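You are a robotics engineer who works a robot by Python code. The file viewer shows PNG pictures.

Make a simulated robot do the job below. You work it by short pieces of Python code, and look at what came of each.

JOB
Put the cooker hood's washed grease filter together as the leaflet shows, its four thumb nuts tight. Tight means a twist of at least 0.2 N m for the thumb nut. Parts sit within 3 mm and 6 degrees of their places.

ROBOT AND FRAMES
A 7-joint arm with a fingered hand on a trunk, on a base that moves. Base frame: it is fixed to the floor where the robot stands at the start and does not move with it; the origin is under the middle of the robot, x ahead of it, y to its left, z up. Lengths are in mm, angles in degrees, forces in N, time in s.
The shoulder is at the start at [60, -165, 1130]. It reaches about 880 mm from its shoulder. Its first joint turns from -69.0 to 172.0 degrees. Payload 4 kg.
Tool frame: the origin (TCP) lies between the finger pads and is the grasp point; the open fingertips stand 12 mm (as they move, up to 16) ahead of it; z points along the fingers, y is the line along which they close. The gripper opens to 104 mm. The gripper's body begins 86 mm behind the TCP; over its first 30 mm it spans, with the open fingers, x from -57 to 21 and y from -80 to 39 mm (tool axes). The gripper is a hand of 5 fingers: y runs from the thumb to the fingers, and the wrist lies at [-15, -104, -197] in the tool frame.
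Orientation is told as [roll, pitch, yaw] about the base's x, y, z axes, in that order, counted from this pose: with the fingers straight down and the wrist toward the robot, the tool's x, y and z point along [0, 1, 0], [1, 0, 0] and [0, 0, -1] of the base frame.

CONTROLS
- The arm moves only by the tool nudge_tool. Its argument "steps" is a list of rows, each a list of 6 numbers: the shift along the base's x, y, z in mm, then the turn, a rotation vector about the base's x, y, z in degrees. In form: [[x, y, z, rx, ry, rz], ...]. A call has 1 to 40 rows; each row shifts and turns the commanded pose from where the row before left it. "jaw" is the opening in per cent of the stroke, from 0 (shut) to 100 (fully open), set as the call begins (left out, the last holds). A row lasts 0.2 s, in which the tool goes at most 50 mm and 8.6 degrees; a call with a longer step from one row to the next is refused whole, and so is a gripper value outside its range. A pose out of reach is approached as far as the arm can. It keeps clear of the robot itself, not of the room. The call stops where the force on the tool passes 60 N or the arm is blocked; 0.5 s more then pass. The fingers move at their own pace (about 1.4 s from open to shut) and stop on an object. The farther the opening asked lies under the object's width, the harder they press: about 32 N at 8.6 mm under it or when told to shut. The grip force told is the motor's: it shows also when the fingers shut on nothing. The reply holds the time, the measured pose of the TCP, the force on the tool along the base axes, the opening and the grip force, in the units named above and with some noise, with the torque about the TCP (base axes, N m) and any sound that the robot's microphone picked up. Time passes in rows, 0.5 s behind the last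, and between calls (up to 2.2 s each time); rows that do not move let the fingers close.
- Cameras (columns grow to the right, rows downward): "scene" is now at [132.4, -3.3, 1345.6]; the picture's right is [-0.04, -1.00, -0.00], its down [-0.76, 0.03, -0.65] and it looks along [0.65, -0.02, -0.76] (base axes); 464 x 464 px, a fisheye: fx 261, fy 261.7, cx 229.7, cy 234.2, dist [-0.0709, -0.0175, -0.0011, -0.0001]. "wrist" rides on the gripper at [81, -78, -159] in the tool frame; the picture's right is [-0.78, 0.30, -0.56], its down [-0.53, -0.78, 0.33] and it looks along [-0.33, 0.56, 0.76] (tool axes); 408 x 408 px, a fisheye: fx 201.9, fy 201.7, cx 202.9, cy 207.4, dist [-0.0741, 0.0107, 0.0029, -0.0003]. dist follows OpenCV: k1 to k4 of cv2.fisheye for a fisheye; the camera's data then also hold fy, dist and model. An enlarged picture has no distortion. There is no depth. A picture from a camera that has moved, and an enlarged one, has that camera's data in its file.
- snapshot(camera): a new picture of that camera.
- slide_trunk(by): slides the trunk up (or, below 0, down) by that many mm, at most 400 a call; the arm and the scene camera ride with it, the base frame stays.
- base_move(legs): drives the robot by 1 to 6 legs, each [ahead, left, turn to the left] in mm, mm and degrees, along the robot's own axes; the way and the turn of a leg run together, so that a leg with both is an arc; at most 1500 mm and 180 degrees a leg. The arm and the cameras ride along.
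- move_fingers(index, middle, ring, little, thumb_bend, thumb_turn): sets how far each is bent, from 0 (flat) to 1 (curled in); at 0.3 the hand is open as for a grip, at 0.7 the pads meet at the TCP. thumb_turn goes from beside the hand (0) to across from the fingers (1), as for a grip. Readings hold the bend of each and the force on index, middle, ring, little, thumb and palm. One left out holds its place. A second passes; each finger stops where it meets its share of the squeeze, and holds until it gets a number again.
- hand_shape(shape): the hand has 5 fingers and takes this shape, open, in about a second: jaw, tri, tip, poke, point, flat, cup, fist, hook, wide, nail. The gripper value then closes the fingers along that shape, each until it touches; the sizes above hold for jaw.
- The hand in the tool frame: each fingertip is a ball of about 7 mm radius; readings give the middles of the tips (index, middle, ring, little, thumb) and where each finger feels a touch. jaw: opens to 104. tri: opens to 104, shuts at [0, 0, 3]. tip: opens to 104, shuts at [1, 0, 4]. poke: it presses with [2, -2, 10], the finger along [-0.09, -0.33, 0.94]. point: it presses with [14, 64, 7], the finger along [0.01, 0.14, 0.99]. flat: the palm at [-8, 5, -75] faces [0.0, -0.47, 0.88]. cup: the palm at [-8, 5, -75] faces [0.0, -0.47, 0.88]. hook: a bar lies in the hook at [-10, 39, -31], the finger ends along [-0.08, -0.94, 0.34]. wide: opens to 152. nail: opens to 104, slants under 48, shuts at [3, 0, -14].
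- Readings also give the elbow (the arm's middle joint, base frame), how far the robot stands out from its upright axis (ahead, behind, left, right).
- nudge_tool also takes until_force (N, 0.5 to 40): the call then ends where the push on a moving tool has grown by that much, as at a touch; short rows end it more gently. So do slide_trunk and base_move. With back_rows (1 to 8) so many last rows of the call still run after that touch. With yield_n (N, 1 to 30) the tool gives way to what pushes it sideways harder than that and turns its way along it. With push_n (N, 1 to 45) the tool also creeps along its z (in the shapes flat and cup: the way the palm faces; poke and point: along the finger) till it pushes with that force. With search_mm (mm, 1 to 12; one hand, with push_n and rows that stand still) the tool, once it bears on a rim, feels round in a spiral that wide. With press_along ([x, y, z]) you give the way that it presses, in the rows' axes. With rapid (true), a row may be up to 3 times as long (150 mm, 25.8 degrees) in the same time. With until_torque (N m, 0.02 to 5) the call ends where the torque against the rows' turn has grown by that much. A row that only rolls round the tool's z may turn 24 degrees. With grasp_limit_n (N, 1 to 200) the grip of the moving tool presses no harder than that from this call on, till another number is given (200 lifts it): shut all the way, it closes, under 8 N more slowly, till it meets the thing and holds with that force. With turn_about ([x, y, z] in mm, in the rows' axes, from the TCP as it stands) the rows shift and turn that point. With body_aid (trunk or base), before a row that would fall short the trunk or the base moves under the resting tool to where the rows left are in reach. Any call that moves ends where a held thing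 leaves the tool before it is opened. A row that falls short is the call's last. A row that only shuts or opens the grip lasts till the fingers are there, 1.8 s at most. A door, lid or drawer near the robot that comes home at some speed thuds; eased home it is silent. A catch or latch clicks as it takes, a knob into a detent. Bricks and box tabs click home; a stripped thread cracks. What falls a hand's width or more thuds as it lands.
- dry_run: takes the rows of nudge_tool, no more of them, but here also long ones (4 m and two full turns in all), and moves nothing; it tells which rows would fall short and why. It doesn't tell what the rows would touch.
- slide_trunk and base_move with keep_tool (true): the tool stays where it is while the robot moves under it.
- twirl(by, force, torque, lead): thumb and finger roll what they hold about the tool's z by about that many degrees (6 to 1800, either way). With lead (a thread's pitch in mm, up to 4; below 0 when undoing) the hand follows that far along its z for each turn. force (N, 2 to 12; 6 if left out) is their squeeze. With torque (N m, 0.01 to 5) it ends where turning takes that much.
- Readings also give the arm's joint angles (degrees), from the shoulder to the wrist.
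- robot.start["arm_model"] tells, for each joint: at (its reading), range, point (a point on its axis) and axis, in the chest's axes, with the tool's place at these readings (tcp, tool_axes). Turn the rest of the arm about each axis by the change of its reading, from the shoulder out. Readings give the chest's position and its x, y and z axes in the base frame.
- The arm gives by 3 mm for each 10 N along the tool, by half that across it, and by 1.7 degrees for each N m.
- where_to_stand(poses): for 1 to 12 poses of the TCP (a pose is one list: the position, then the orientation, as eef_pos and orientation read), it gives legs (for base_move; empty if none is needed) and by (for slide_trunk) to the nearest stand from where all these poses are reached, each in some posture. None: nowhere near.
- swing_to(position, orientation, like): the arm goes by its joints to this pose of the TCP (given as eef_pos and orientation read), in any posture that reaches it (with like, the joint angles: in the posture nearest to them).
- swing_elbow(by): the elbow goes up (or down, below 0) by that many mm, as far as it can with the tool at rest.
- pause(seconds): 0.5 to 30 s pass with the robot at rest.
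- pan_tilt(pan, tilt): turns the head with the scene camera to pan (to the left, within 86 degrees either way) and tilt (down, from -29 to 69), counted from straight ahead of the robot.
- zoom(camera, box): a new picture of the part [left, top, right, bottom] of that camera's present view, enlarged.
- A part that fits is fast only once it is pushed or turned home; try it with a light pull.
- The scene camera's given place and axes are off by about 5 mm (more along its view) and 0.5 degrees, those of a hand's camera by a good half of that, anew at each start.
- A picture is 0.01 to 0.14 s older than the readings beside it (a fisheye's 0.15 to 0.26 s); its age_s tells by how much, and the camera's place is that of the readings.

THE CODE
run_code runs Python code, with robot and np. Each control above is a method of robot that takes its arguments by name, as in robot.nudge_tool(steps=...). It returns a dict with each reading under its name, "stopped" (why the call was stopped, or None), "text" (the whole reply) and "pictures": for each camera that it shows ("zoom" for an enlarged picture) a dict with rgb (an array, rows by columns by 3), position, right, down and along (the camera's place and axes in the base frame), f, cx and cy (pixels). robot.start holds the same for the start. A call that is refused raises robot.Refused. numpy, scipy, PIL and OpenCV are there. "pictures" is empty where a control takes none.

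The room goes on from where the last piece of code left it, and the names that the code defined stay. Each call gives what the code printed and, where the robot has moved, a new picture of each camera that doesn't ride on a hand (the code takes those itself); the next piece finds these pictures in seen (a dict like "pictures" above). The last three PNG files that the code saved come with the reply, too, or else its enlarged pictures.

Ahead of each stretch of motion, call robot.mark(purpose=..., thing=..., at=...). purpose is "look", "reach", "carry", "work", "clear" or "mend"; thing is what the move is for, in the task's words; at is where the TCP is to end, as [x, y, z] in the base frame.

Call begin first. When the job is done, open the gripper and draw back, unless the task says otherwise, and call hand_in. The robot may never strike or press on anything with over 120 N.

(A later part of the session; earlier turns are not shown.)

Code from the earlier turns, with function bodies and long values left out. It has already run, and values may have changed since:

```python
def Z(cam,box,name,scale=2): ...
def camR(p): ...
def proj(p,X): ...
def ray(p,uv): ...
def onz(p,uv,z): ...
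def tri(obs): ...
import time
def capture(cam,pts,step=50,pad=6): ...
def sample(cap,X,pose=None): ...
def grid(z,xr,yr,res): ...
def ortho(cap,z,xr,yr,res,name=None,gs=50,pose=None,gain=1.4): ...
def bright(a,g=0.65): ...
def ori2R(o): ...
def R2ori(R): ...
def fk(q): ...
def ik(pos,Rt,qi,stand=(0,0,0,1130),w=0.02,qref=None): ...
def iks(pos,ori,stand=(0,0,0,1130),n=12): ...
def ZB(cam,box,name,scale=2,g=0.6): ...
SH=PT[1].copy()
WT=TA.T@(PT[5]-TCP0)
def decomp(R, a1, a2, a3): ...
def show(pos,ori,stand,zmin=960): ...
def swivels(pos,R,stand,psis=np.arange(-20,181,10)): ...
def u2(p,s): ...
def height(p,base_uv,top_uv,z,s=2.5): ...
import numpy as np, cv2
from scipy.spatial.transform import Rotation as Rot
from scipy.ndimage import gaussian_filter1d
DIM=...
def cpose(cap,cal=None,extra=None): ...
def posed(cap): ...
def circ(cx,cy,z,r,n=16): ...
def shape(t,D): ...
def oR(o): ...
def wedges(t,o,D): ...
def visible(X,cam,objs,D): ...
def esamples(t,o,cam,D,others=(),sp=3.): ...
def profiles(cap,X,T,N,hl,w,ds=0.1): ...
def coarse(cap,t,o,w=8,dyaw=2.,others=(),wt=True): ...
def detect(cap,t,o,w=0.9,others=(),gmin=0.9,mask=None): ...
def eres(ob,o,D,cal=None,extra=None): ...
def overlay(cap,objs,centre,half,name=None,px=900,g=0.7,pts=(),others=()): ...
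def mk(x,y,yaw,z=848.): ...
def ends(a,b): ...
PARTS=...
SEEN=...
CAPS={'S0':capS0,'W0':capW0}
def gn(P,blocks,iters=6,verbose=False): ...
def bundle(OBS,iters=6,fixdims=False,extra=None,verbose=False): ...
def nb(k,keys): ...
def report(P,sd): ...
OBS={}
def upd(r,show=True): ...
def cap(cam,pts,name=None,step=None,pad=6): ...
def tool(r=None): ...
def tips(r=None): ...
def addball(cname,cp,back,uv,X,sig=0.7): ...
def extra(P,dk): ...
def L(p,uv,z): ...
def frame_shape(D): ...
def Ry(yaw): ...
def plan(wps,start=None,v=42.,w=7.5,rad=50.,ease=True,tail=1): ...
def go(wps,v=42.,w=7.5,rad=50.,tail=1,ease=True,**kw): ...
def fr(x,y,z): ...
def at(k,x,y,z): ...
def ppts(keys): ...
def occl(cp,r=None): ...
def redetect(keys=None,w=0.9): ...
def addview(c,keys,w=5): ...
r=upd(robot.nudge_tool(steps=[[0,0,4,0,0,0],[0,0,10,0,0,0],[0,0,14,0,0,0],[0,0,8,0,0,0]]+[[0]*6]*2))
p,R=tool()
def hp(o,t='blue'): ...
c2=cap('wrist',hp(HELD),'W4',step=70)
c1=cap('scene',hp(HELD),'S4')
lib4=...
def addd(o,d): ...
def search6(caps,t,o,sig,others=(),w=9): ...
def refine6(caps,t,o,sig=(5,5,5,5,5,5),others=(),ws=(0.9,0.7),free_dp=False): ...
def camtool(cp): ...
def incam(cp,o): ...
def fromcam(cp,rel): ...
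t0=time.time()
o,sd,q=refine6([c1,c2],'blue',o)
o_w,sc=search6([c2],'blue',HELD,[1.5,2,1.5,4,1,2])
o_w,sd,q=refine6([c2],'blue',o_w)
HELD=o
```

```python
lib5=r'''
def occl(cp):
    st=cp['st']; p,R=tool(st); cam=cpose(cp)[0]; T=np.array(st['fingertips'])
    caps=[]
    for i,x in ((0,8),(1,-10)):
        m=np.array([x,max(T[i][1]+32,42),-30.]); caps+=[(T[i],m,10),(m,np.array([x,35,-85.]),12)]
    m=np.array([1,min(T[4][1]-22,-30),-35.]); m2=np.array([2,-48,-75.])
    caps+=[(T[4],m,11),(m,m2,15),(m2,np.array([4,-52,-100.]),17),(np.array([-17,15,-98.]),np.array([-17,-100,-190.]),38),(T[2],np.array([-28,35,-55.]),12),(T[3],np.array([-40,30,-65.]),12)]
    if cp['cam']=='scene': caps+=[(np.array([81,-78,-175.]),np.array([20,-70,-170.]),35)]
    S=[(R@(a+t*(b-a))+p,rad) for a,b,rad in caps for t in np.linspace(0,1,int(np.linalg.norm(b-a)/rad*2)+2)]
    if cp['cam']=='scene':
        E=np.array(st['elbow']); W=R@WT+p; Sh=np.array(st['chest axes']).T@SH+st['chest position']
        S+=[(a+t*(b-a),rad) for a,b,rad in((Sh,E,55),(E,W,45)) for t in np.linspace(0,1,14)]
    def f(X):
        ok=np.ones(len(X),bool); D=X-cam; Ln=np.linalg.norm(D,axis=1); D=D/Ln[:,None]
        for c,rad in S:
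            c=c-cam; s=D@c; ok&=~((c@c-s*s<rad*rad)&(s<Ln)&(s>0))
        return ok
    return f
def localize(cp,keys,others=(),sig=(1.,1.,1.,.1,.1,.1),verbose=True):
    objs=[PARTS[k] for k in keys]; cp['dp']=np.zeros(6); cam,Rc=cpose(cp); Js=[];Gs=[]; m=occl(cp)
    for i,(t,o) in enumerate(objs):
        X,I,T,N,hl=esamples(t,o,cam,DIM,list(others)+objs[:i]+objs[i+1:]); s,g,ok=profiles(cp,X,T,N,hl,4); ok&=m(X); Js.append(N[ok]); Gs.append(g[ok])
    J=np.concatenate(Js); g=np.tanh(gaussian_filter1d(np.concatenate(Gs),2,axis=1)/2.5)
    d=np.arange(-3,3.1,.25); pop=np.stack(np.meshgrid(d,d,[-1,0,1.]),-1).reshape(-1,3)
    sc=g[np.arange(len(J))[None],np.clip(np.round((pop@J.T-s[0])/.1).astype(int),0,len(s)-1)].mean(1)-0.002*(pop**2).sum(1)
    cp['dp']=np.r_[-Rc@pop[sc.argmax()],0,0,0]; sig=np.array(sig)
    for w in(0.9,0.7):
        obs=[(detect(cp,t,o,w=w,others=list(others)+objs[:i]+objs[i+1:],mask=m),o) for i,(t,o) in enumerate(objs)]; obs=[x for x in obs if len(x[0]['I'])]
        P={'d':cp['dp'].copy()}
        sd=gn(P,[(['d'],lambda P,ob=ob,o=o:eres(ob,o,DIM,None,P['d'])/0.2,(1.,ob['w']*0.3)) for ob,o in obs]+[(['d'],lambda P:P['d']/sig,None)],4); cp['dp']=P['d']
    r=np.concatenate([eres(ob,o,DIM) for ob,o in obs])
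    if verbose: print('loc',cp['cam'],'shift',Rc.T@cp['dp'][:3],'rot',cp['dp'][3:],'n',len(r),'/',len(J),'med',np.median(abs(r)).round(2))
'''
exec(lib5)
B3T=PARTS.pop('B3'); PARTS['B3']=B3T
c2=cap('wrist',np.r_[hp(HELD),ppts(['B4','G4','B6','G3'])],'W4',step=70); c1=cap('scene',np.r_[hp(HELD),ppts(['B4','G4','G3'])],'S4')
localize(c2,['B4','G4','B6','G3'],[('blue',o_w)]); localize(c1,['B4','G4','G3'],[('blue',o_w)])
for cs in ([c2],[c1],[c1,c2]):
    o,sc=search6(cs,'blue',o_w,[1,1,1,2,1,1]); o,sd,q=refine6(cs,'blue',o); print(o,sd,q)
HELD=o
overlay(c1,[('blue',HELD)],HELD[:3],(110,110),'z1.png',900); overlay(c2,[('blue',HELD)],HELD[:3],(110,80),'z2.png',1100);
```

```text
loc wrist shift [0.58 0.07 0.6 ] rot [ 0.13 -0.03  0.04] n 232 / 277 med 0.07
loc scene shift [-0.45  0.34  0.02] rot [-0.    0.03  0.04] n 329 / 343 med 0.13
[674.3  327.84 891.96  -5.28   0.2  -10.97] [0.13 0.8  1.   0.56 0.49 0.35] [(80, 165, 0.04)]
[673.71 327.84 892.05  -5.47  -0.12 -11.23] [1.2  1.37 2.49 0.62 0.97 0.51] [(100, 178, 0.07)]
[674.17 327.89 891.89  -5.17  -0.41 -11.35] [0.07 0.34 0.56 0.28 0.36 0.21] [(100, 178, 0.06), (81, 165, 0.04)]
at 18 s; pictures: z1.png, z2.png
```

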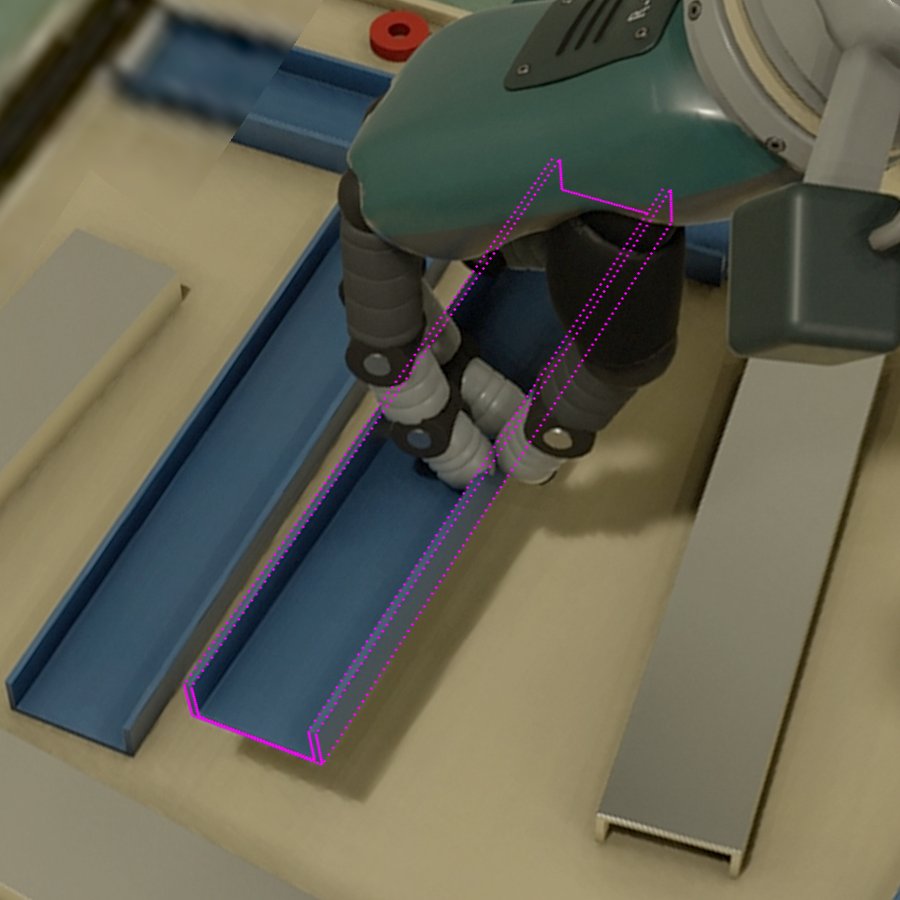

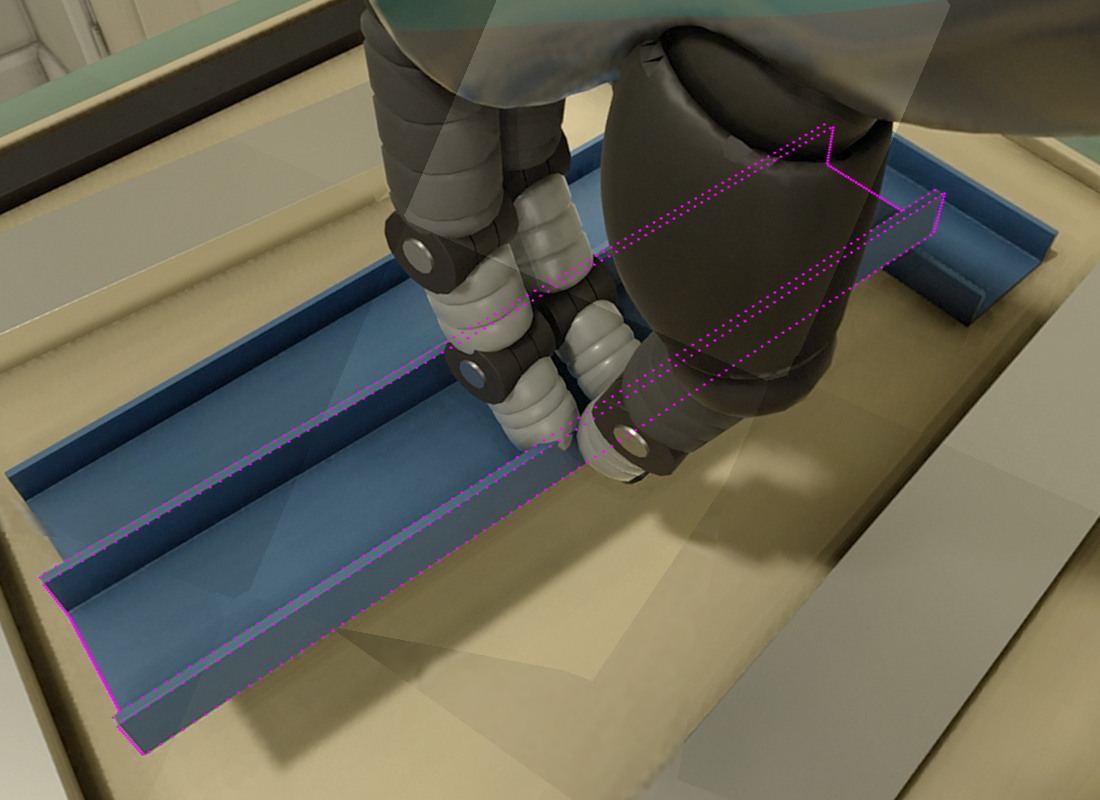

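```python
def toolfor(target,held,tl=None):
    p,R=tl or tool(); D=oR(target)@oR(held).T
    return target[:3]+D@(p-held[:3]),D@R
def seat(y,z,roll=0,x=0,yaw=0): return np.r_[fr(x,y,z),roll,0,PARTS['F'][1][5]+yaw]
def heldnow(rel):
    p,R=tool(); return np.r_[p+R@rel[0],Rot.from_matrix(R@rel[1]).as_euler('xyz',degrees=True)]
def relof(o):
    p,R=tool(); return R.T@(o[:3]-p),R.T@oR(o)
REL=relof(HELD); print(REL[0])
PARTS['F'][1][2]=DIM['ztab']=855.
pt,Rt=toolfor(seat(2.5*DIM['pit'],27,roll=-2),HELD); print(pt,R2ori(Rt))
p,R=tool()
wps=[(np.array([p[0]-25,p[1]-70,950]),None),(np.array([pt[0],pt[1]+5,952]),Rt,35),(pt,Rt)]
rows=plan(wps,tail=3); print(len(rows),robot.dry_run(steps=rows)['text'][:200])
r=go(wps,tail=3); print(r['elbow'],r['chest position'])
HELD=heldnow(REL)
def fpts(ylo=-170,yhi=170):
    X=esamples(*PARTS['F'],np.array([300,0,1400.]),DIM)[0]; l=(X-PARTS['F'][1][:3])@oR(PARTS['F'][1]); return X[(l[:,1]>ylo)&(l[:,1]<yhi)]
c2=cap('wrist',np.r_[hp(HELD),fpts(-60)],'W5',step=65); c1=cap('scene',np.r_[hp(HELD),fpts()],'S5',step=50)
print(len(c2['tiles']),len(c1['tiles']))
overlay(c1,[('blue',HELD),PARTS['F']],fr(0,30,10),(180,120),'z1.png',1300); overlay(c2,[('blue',HELD),PARTS['F']],fr(-15,105,20),(130,90),'z2.png',1300);
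```

```text
[-0.23 17.9  11.71]
[ 463.85 -223.17  892.69] [ 0.13 -3.19 85.91]
20 every row is in reach
fingertips at the last pose, as now bent (base frame): [[456.0, -214.0, 892.0], [474.0, -217.0, 892.0], [488.0, -233.0, 959.0], [500.0, -235.0, 964.0], [463.0, -227.0, 892.0]]
t 22.2 stop: None | pos [464.3, -221.6, 894.6] [0.1, -2.9, 85.9] F [-0.3, 0.1, -0.8] T [-0.02, 0.03, 0.0] gap 2.2 15.1 ff [5.2, 7.8, 0.0, 0.0, 12.9, 0.0] q [  79.   89.  -92.   85.  130.  -84. -104.]
    {'mean force': [0.16, -0.21, -0.56], 'touch': [[8.6, 2.6, 2.1], [-8.0, 1.3, 2.7], None, None, [-0.3, 0.1, 2.0]], "joints allow a turn about the tool's z of": [240.0, -90.0]}
[169.0, -252.8, 1161.7] [148.5, 254.2, 1167.9]
11 6
at 22 s; pictures: scene, z1.png, z2.png
```

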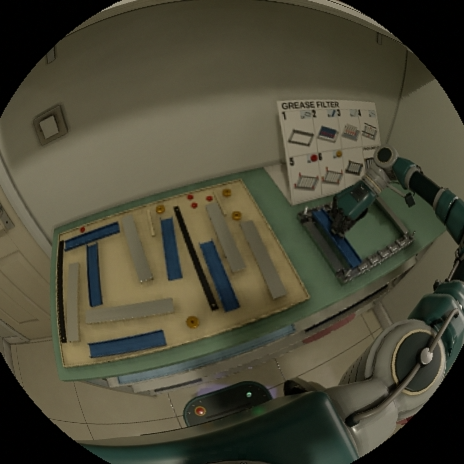

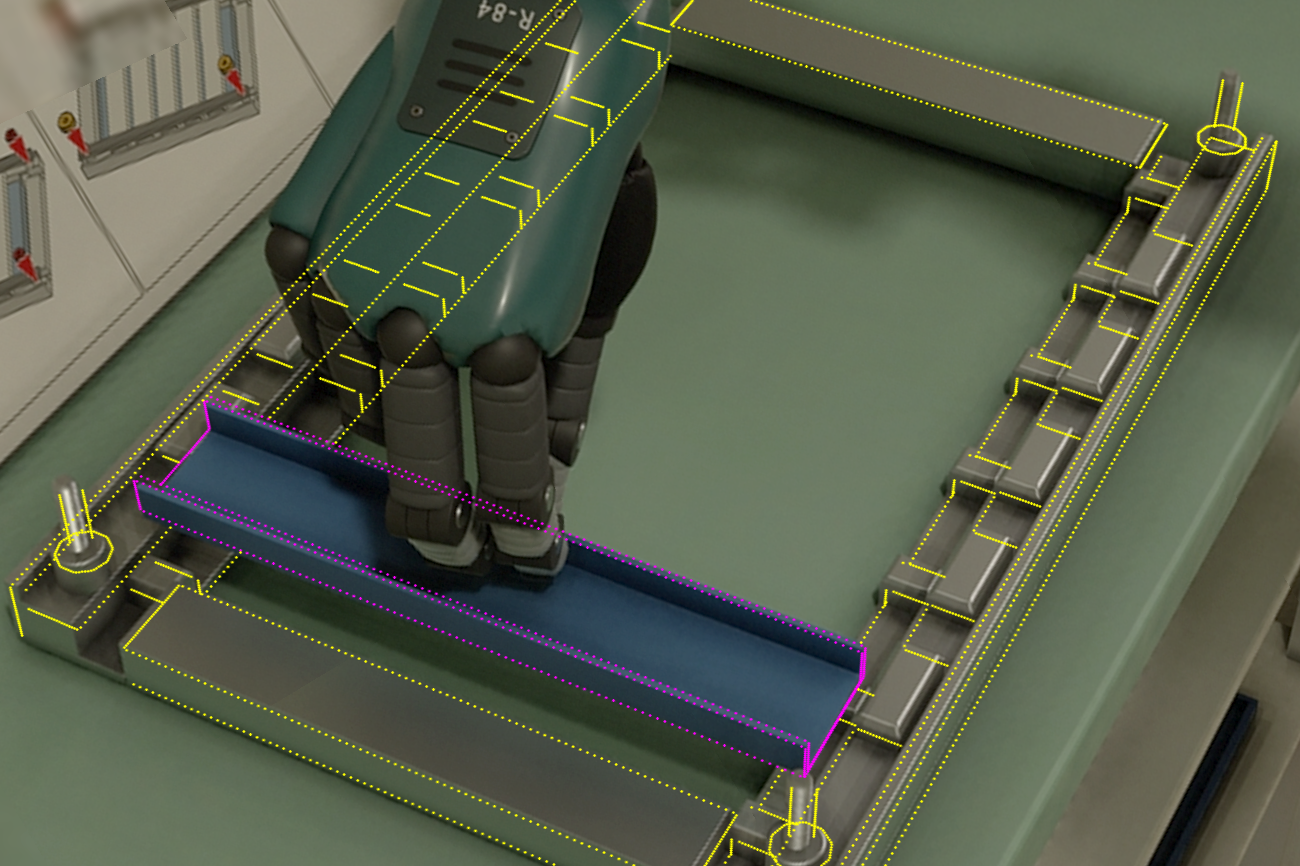

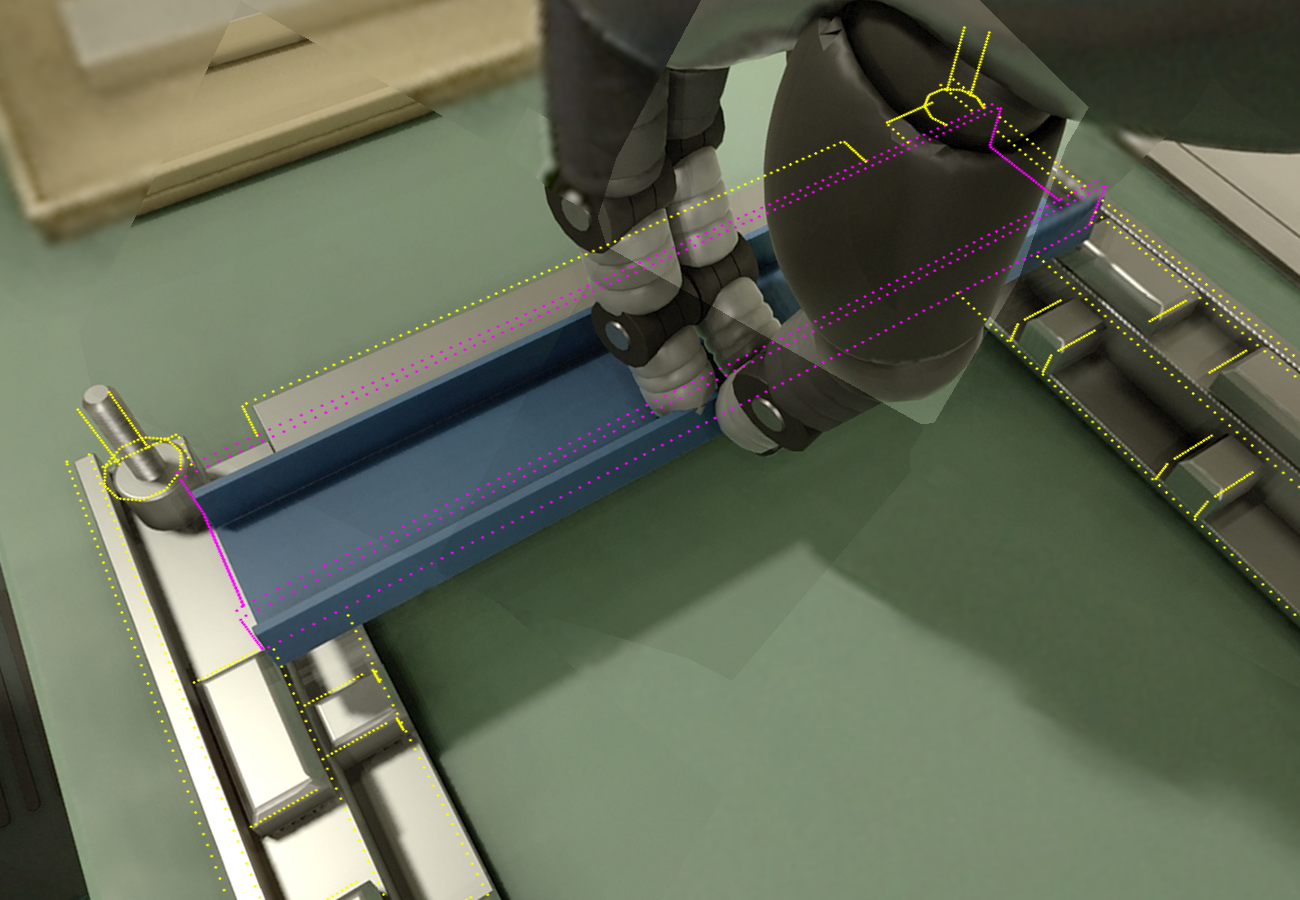

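```python
for c in ['W4','W5']:
    st=CAPS[c]['st']; p,R=tool(st); b=CAPS[c]['base']
    pf,Rf_,_,_=fk(np.array(st['joint angles'])); C=np.array(st['chest axes']).T; 
    print(c,R.T@(b['position']-p),np.degrees(Rot.from_matrix(camR(b)@R).as_rotvec()),'fk-eef',C@pf+st['chest position']-p,b['age_s'],st['chest position'],st['chest axes'])
print(c1['base']['position'],c1['base']['along']*100)
ZB('scene',[278,112,338,172],'z1.png',2.3); ZB('scene',[325,108,385,168],'z2.png',2.3); ZB('scene',[285,145,385,205],'z3.png',2.3);
```

```text
W4 [  81.66  -77.22 -160.14] [  38.62  -38.59 -143.65] fk-eef [-0.58  0.52  1.1 ] 0.206 [152.0, 258.6, 1164.4] [[0.9923, -0.1234, -0.0032], [0.1234, 0.9924, 0.0014], [0.003, -0.0018, 1.0]]
W5 [  81.21  -78.41 -158.03] [  38.79  -38.54 -143.55] fk-eef [-2.3  -0.92  0.24] 0.2 [148.5, 254.2, 1167.9] [[0.9924, -0.1234, -0.0013], [0.1234, 0.9923, 0.0044], [0.0008, -0.0045, 1.0]]
[ 266.4  209.7 1378.9] [ 53.83 -29.56 -78.92]
at 22 s; pictures: z1.png, z2.png, z3.png
```

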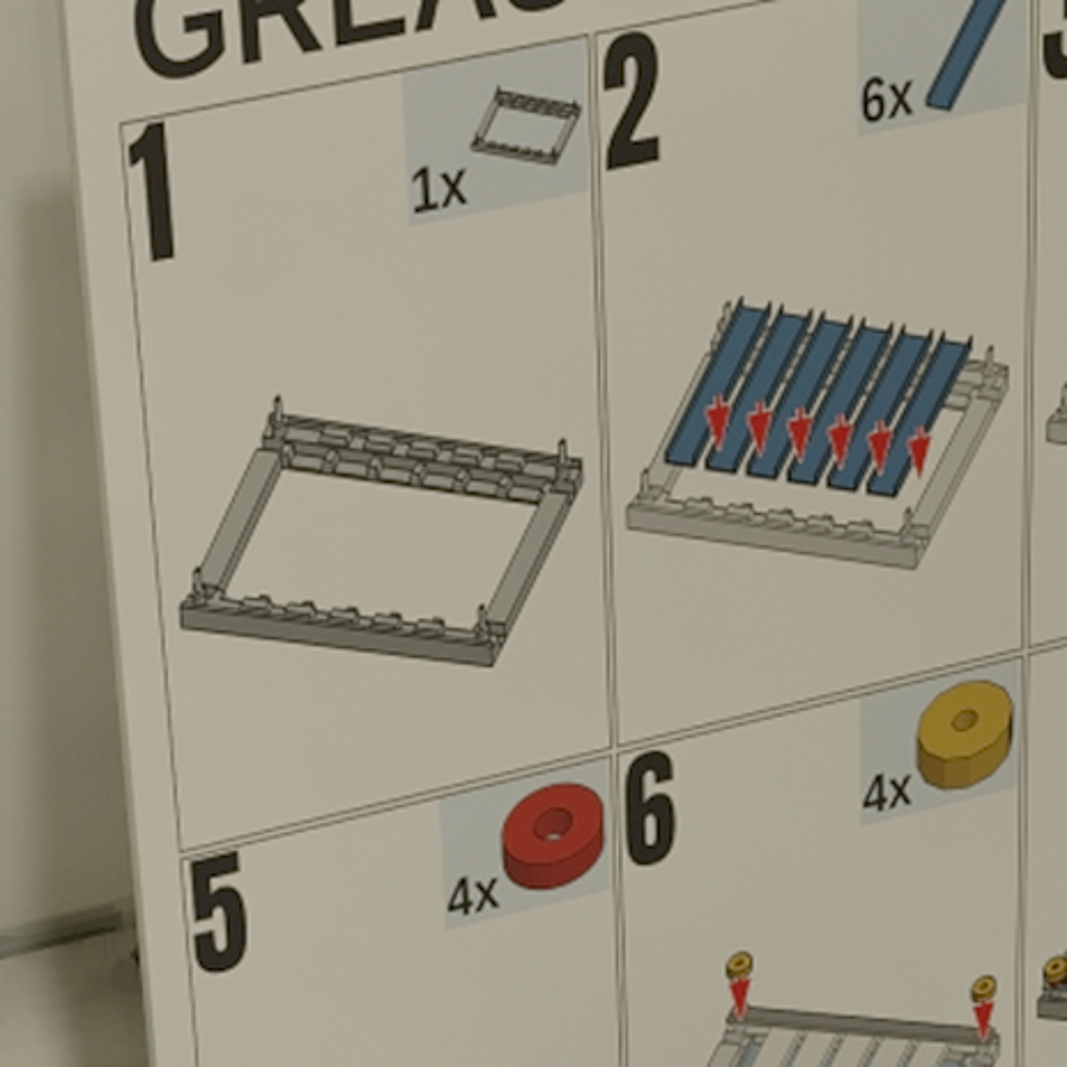

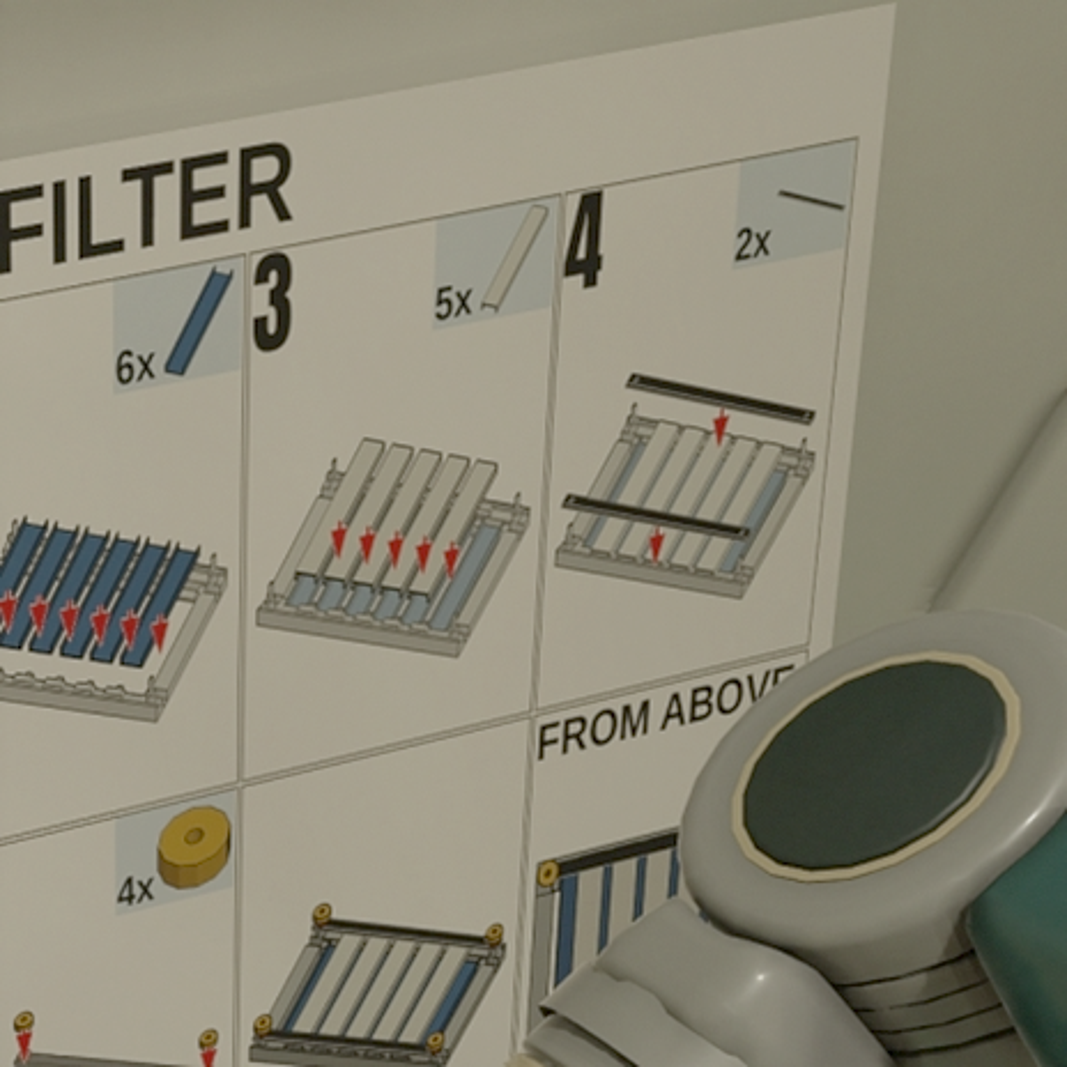

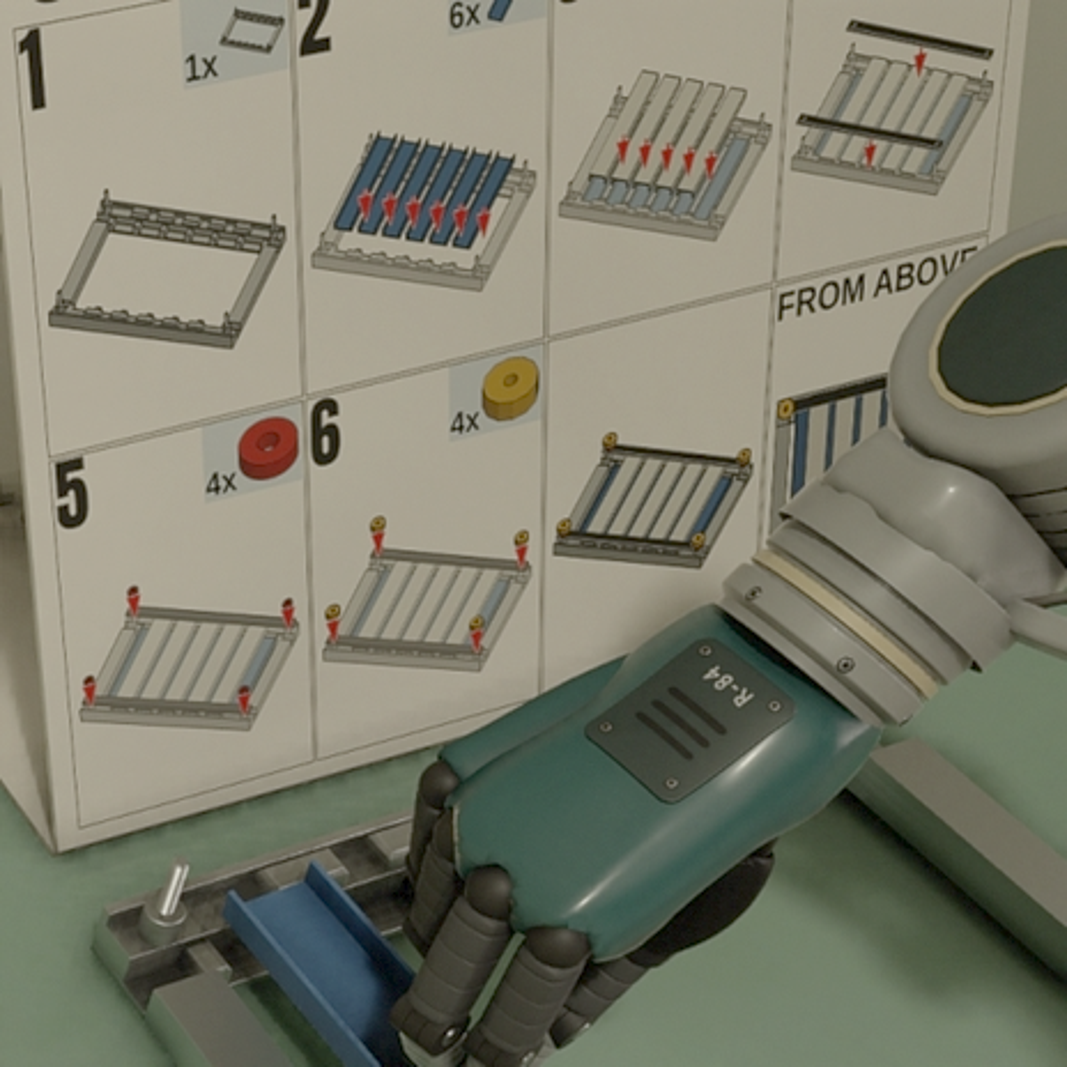

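```python
offs=[(tool(CAPS[c]['st'])[1].T@(cpose(CAPS[c],None,0)[0]-tool(CAPS[c]['st'])[0])) for c in ['W1','W2','W3','W4','W5']]
CT_p=np.mean(offs,0); CT_R=Rot.from_matrix([cpose(CAPS[c],None,0)[1]@tool(CAPS[c]['st'])[1] for c in ['W1','W2','W3','W4','W5']]).mean().as_matrix(); print(CT_p,np.std(offs,0))
RC=incam(CAPS['W4'],np.array([674.17,327.89,891.89,-5.17,-0.41,-11.35]))
HELD=fromcam(c2,RC); print(HELD)
o,sc=search6([c2],'blue',HELD,[.7,.7,.7,2,.7,.7]); o,sd,q=refine6([c2],'blue',o); print(o,sd,q); HELD=o
DIM.update(ztab=854.5,FL=230,FW=329.,Fi=191.5,Fj=161.5,Fr=3.6,h1=4.,h2=16.,h3=22,hs=15.,ws=25,ht=12.,wt=11.,hb=23.,wb=29,pit=46.,Sx=203.6,hp=27.5,rp=7.2,rs=2.9,hst=52.)
PARTS['F'][1][2]=854.5
c1=cap('scene',np.r_[hp(HELD),fpts(),ppts(['G1','G2','B1','R1','B2'])],'S5',step=50)
SEEN['S5']=['G1','G2','B1','R1','B2','F']; SEEN['W5']=['F']
OTH={'S5':[('blue',HELD)],'W5':[('blue',HELD)]}
def redetect(keys=None,w=0.9):
    for c in (keys or SEEN):
        m=occl(CAPS[c]) if 'st' in CAPS[c] else None
        for k in SEEN[c]: OBS[c,k]=detect(CAPS[c],*PARTS[k],w=w,others=nb(k,SEEN[c])+OTH.get(c,[]),mask=m)
for c in ['S0','S5','W5']:
    o2,sc=coarse(CAPS[c],*PARTS['F'],w=4,dyaw=0.6,others=OTH.get(c,[])); print(c,o2-PARTS['F'][1],sc)
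    OBS[c,'F']=detect(CAPS[c],'frame',o2,w=1.0,others=OTH.get(c,[]),mask=occl(CAPS[c]) if c!='S0' else None)
for k in SEEN['S5'][:-1]: OBS['S5',k]=detect(c1,*PARTS[k],w=1.0)
DPSIG={'scene':np.array([.4,.4,.4,.03,.03,.03]),'wrist':np.array([.5,.5,.5,.07,.07,.07])}
for w in (1.2,0.9,0.7):
    P,sd=bundle(OBS,5,extra=extra); redetect(['S0','S5','W5'],w=w)
P,sd=bundle(OBS,5,extra=extra);report(P,sd); print(PARTS['F'][1])
for c in SEEN: print(c,CAPS[c]['dp'],np.median(np.abs(np.concatenate([eres(OBS[c,k],PARTS[k][1],DIM) for k in SEEN[c]]))).round(2))
overlay(c1,[('blue',HELD),PARTS['F']],fr(0,30,10),(180,120),'z1.png',1300); overlay(c2,[PARTS['F']],fr(-85,95,20),(70,70),'z2.png',1000,others=[('blue',HELD)]);overlay(c2,[PARTS['F']],fr(90,50,15),(45,45),'z3.png',900,others=[('blue',HELD)]);
```

```text
[  83.2   -79.59 -160.38] [0.33 0.98 0.81]
[ 466.38 -204.77  881.21   -2.37   -0.29   -7.4 ]
[ 466.09 -205.99  881.41   -4.37    0.45   -6.55] [0.13 0.85 0.98 0.56 0.43 0.36] [(84, 163, 0.04)]
S0 [ 0.8 -0.4  0.   0.   0.   0. ] 0.4621907
S5 [1.6 0.  0.  0.  0.  0. ] 0.45621973
W5 [ 1.2 -2.4  0.   0.   0.   0. ] 0.3512397
{'Lb': 190.18, 'Wb': 33.84, 'Hb': 11.49, 'tb': 1.89, 'fb': 0.63, 'Lg': 222.2, 'Wg': 33.85, 'Hg': 11.61, 'tg': 2.0, 'fg': 0.7, 'Lr': 322.92, 'Wr': 15.76, 'Hr': 5.32, 'Dr': 299.5, 'rh': 3.59, 'rn': 12.91, 'Hn': 12.52, 'rnh': 3.11, 'rw': 8.91, 'Hw': 4.55, 'rwh': 3.3, 'ztray': 856.36, 'ztab': 854.98, 'FL': 231.52, 'FW': 329.36, 'Fi': 191.39, 'Fj': 161.6, 'Fr': 4.22, 'h1': 0.11, 'h2': 13.8, 'h3': 19.36, 'hs': 13.37, 'ws': 25.0, 'ht': 10.87, 'wt': 11.02, 'hb': 21.37, 'wb': 29.08, 'pit': 45.93, 'Sx': 204.72, 'hp': 25.01, 'rp': 7.04, 'rs': 2.92, 'hst': 52.0, 'ch': 1.8}
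sd ztray 0.66
scene [-2.97 -3.95  0.2  -0.25 -0.2   0.15] [0.5  0.49 0.79 0.02 0.04 0.04]
wrist [-1.4   0.14 -2.21 -0.16  0.07  0.1 ] [0.48 0.44 0.69 0.05 0.04 0.05]
[ 452.43 -319.47  854.98    0.      0.     -7.38]
S0 [ 0.02 -0.35  0.33  0.01 -0.02  0.02] 0.08
W0 [0.05 0.42 0.28 0.02 0.05 0.02] 0.09
S1 [ 0.03 -0.08 -0.31 -0.02  0.01 -0.  ] 0.09
W1 [-0.07 -0.47  0.25 -0.08 -0.    0.05] 0.09
W2 [-0.37  0.25 -0.52 -0.   -0.03 -0.05] 0.07
S2 [-0.03  0.14 -0.12  0.   -0.01 -0.01] 0.08
S5 [-0.07  0.22  0.11  0.    0.01  0.  ] 0.1
W5 [ 0.31 -0.19 -0.07  0.04 -0.01 -0.01] 0.12
at 22 s; pictures: z1.png, z2.png, z3.png
```

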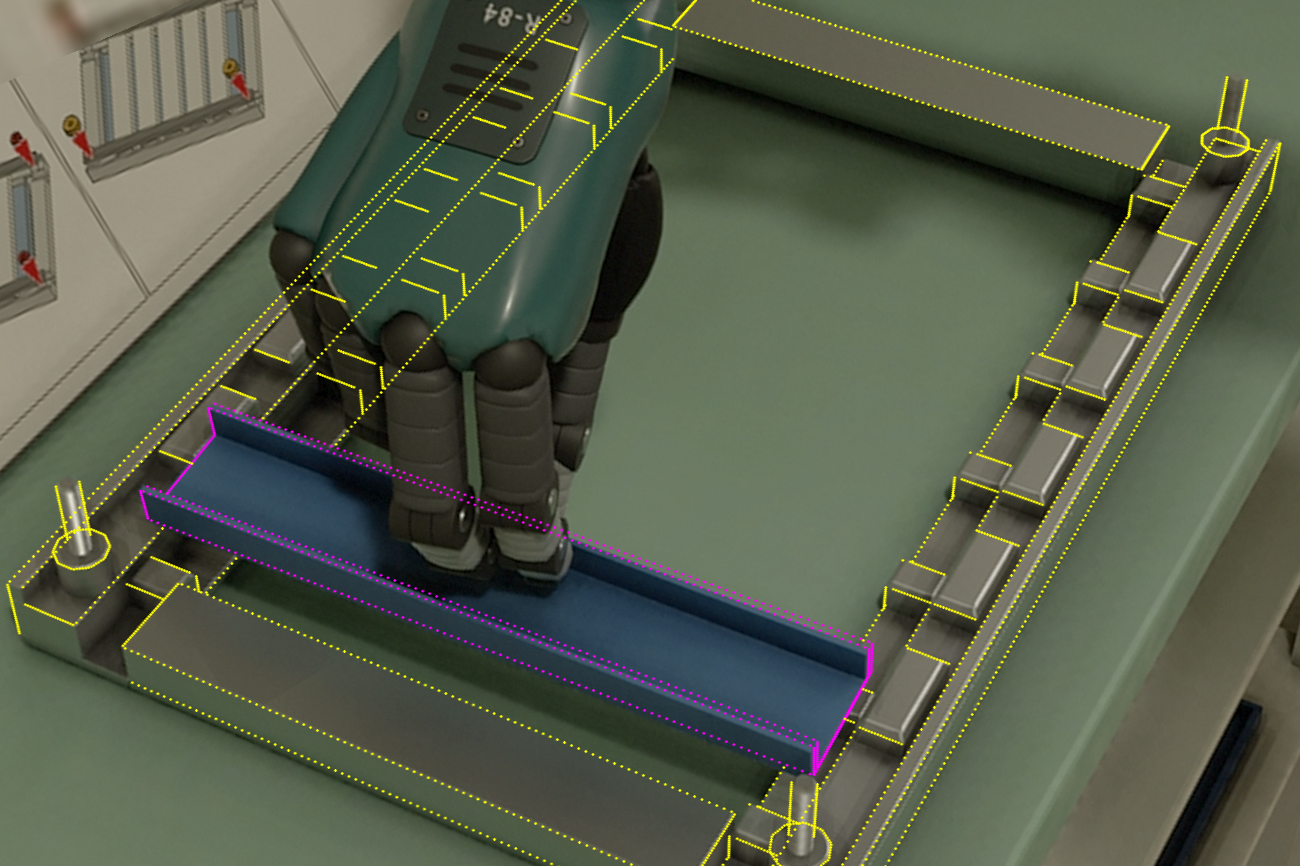

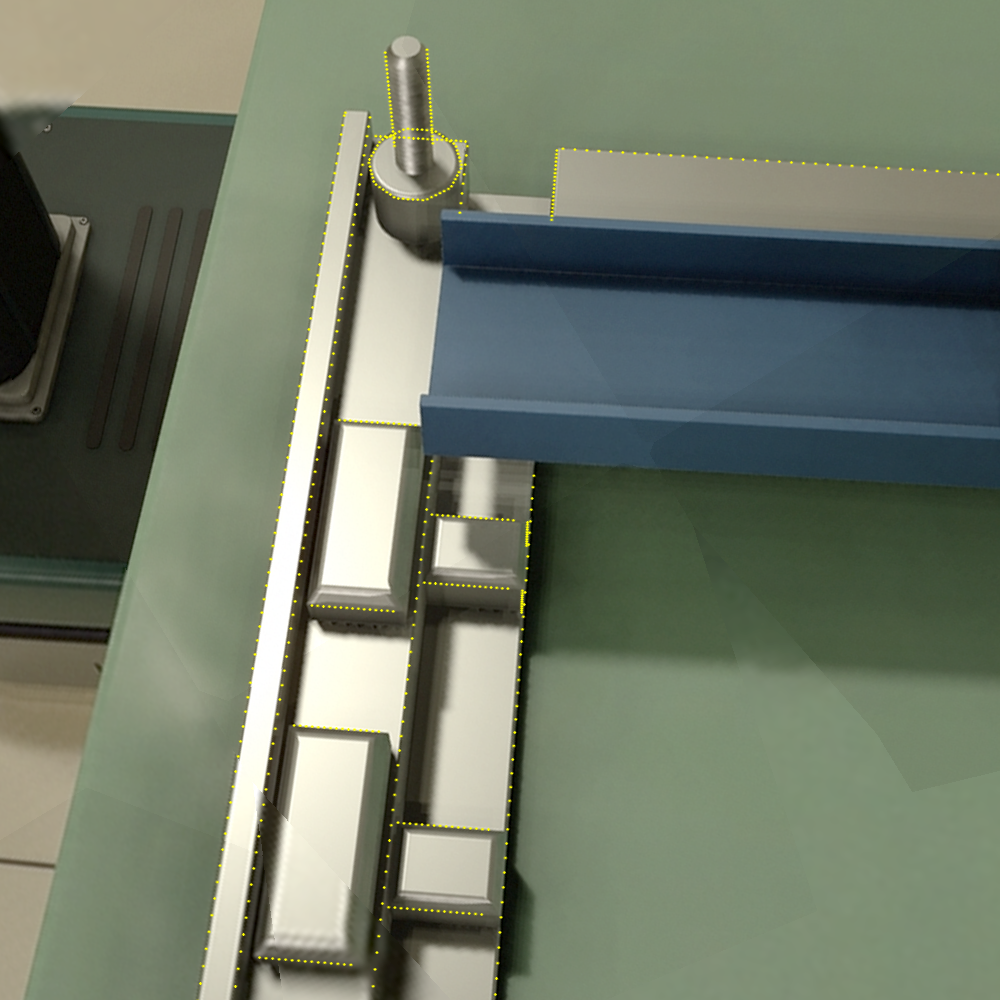

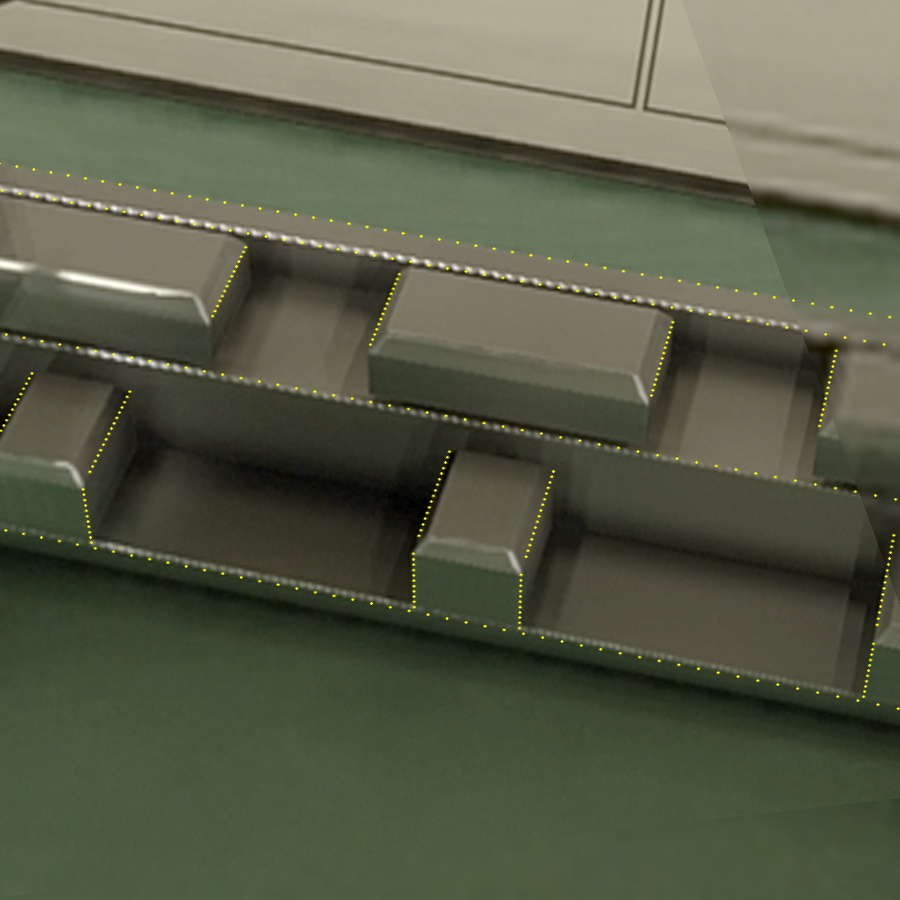

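```python
for k in ['h1','h2','h3','hs','ht','hb','hp','hst']: DIM[k]+=2.6
DIM['ztab']-=2.6; PARTS['F'][1][2]=DIM['ztab']
for w in (0.9,0.7):
    redetect(['S0','S5','W5'],w=w); P,sd=bundle(OBS,4,extra=extra)
report(P,sd); print(PARTS['F'][1])
def inF(o):
    F=PARTS['F'][1]; return np.r_[(o[:3]-F[:3])@oR(F),Rot.from_matrix(oR(F).T@oR(o)).as_euler('xyz',degrees=True)]
for cs in ([c2],[c1],[c1,c2]):
    o,sc=search6(cs,'blue',HELD,[.7,.7,.7,1.5,.5,.5]); o,sd,q=refine6(cs,'blue',o); print(inF(o),sd,q)
HELD=o
offs=[(tool(CAPS[c]['st'])[1].T@(cpose(CAPS[c],None,0)[0]-tool(CAPS[c]['st'])[0])) for c in ['W1','W2','W3','W4','W5']]
CT_p=np.mean(offs,0); CT_R=Rot.from_matrix([cpose(CAPS[c],None,0)[1]@tool(CAPS[c]['st'])[1] for c in ['W1','W2','W3','W4','W5']]).mean().as_matrix()
print(camtool(c2)[0],tool()[0],R2ori(camtool(c2)[1]))
```

```text
{'Lb': 190.16, 'Wb': 33.84, 'Hb': 11.48, 'tb': 1.89, 'fb': 0.62, 'Lg': 222.16, 'Wg': 33.83, 'Hg': 11.61, 'tg': 2.0, 'fg': 0.74, 'Lr': 322.88, 'Wr': 15.77, 'Hr': 5.32, 'Dr': 299.48, 'rh': 3.59, 'rn': 12.9, 'Hn': 12.52, 'rnh': 3.12, 'rw': 8.91, 'Hw': 4.54, 'rwh': 3.29, 'ztray': 856.42, 'ztab': 852.0, 'FL': 231.48, 'FW': 329.33, 'Fi': 191.36, 'Fj': 161.58, 'Fr': 4.21, 'h1': 3.07, 'h2': 16.75, 'h3': 22.32, 'hs': 16.33, 'ws': 24.99, 'ht': 13.83, 'wt': 11.01, 'hb': 24.33, 'wb': 29.08, 'pit': 45.93, 'Sx': 204.7, 'hp': 27.95, 'rp': 7.03, 'rs': 2.92, 'hst': 54.6, 'ch': 1.8}
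sd ztray 0.66
scene [-3.   -3.9   0.24 -0.24 -0.19  0.15] [0.49 0.49 0.79 0.02 0.04 0.04]
wrist [-1.41  0.11 -2.2  -0.16  0.07  0.1 ] [0.48 0.44 0.69 0.05 0.04 0.05]
[ 452.41 -319.43  852.      0.      0.     -7.39]
[ -0.76 114.73  29.8   -4.32   0.48   0.9 ] [0.13 0.88 1.01 0.57 0.44 0.36] [(82, 163, 0.03)]
[ -0.93 115.46  29.18  -3.74   0.24   0.43] [0.57 0.99 1.39 0.34 0.31 0.21] [(154, 178, 0.07)]
[ -0.88 115.33  29.01  -3.76   0.07   0.58] [0.06 0.07 0.07 0.21 0.07 0.05] [(155, 178, 0.07), (84, 165, 0.05)]
[ 464.61 -221.8   893.53] [ 464.3 -221.6  894.6] [-0.01 -2.95 85.92]
at 22 s; pictures: none, as the robot has not moved
```

```python
FRAME_OTH=[]
def look(t,guess_rel,ylo,yhi,sig=(.7,.7,.7,1.5,.5,.5),pics=True,static=('F',),name='z'):
    """both cameras, anchored on the frame; returns the held part's pose"""
    g=heldnow(REL)
    cw=cap('wrist',np.r_[hp(g,t),fpts(ylo,yhi)],step=65); cs=cap('scene',np.r_[hp(g,t),fpts(ylo-60,yhi+60)],step=55)
    cw['dp']=np.zeros(6); g=fromcam(cw,guess_rel); oth=[(t,g)]+FRAME_OTH
    localize(cw,static,oth); localize(cs,static,oth); g=fromcam(cw,guess_rel)
    oth=[PARTS['F']]+FRAME_OTH
    o,sc=search6([cs,cw],t,g,sig,others=oth); o,sd,q=refine6([cs,cw],t,o,others=oth); print('held in frame',inF(o),sd,q)
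    if pics:
        overlay(cs,[(t,o)],o[:3],(125,80),'z1.png',1100,others=oth); overlay(cw,[(t,o)],o[:3],(125,80),'z2.png',1100,others=oth)
    return o,cw,cs
YS=[(2.5-i)*DIM['pit'] for i in range(6)]
RC=incam(c2,HELD); REL=relof(HELD)
r=go([toolfor(seat(YS[0],19.3,roll=-1.5),HELD)],v=6,tail=2,ease=False)
HELD,c2,c1=look('blue',RC,20,170)
```

```text
t 23.1 stop: None | pos [463.4, -223.0, 883.6] [-0.2, -5.4, 85.1] F [0.1, 0.6, 0.8] T [-0.01, 0.0, -0.01] gap 1.5 15.0 ff [5.1, 7.2, 0.1, 0.0, 12.3, 0.0] q [  77.   89.  -93.   83.  134.  -84. -107.]
    {'mean force': [-0.03, -0.06, -0.27], 'touch': [[8.9, 2.8, 3.4], [-7.8, 1.6, 2.7], None, None, [-0.3, -0.4, 3.6]], "joints allow a turn about the tool's z of": [80.0, -90.0]}
loc wrist shift [0.56 0.92 0.19] rot [0.1  0.02 0.12] n 340 / 352 med 0.1
loc scene shift [-0.13 -0.59 -0.81] rot [ 0.03 -0.01  0.01] n 520 / 573 med 0.1
held in frame [  0.22 115.63  19.91  -1.1    0.05  -0.21] [0.07 0.08 0.08 0.21 0.08 0.06] [(151, 177, 0.1), (80, 165, 0.07)]
at 23 s; pictures: scene, z1.png, z2.png
```

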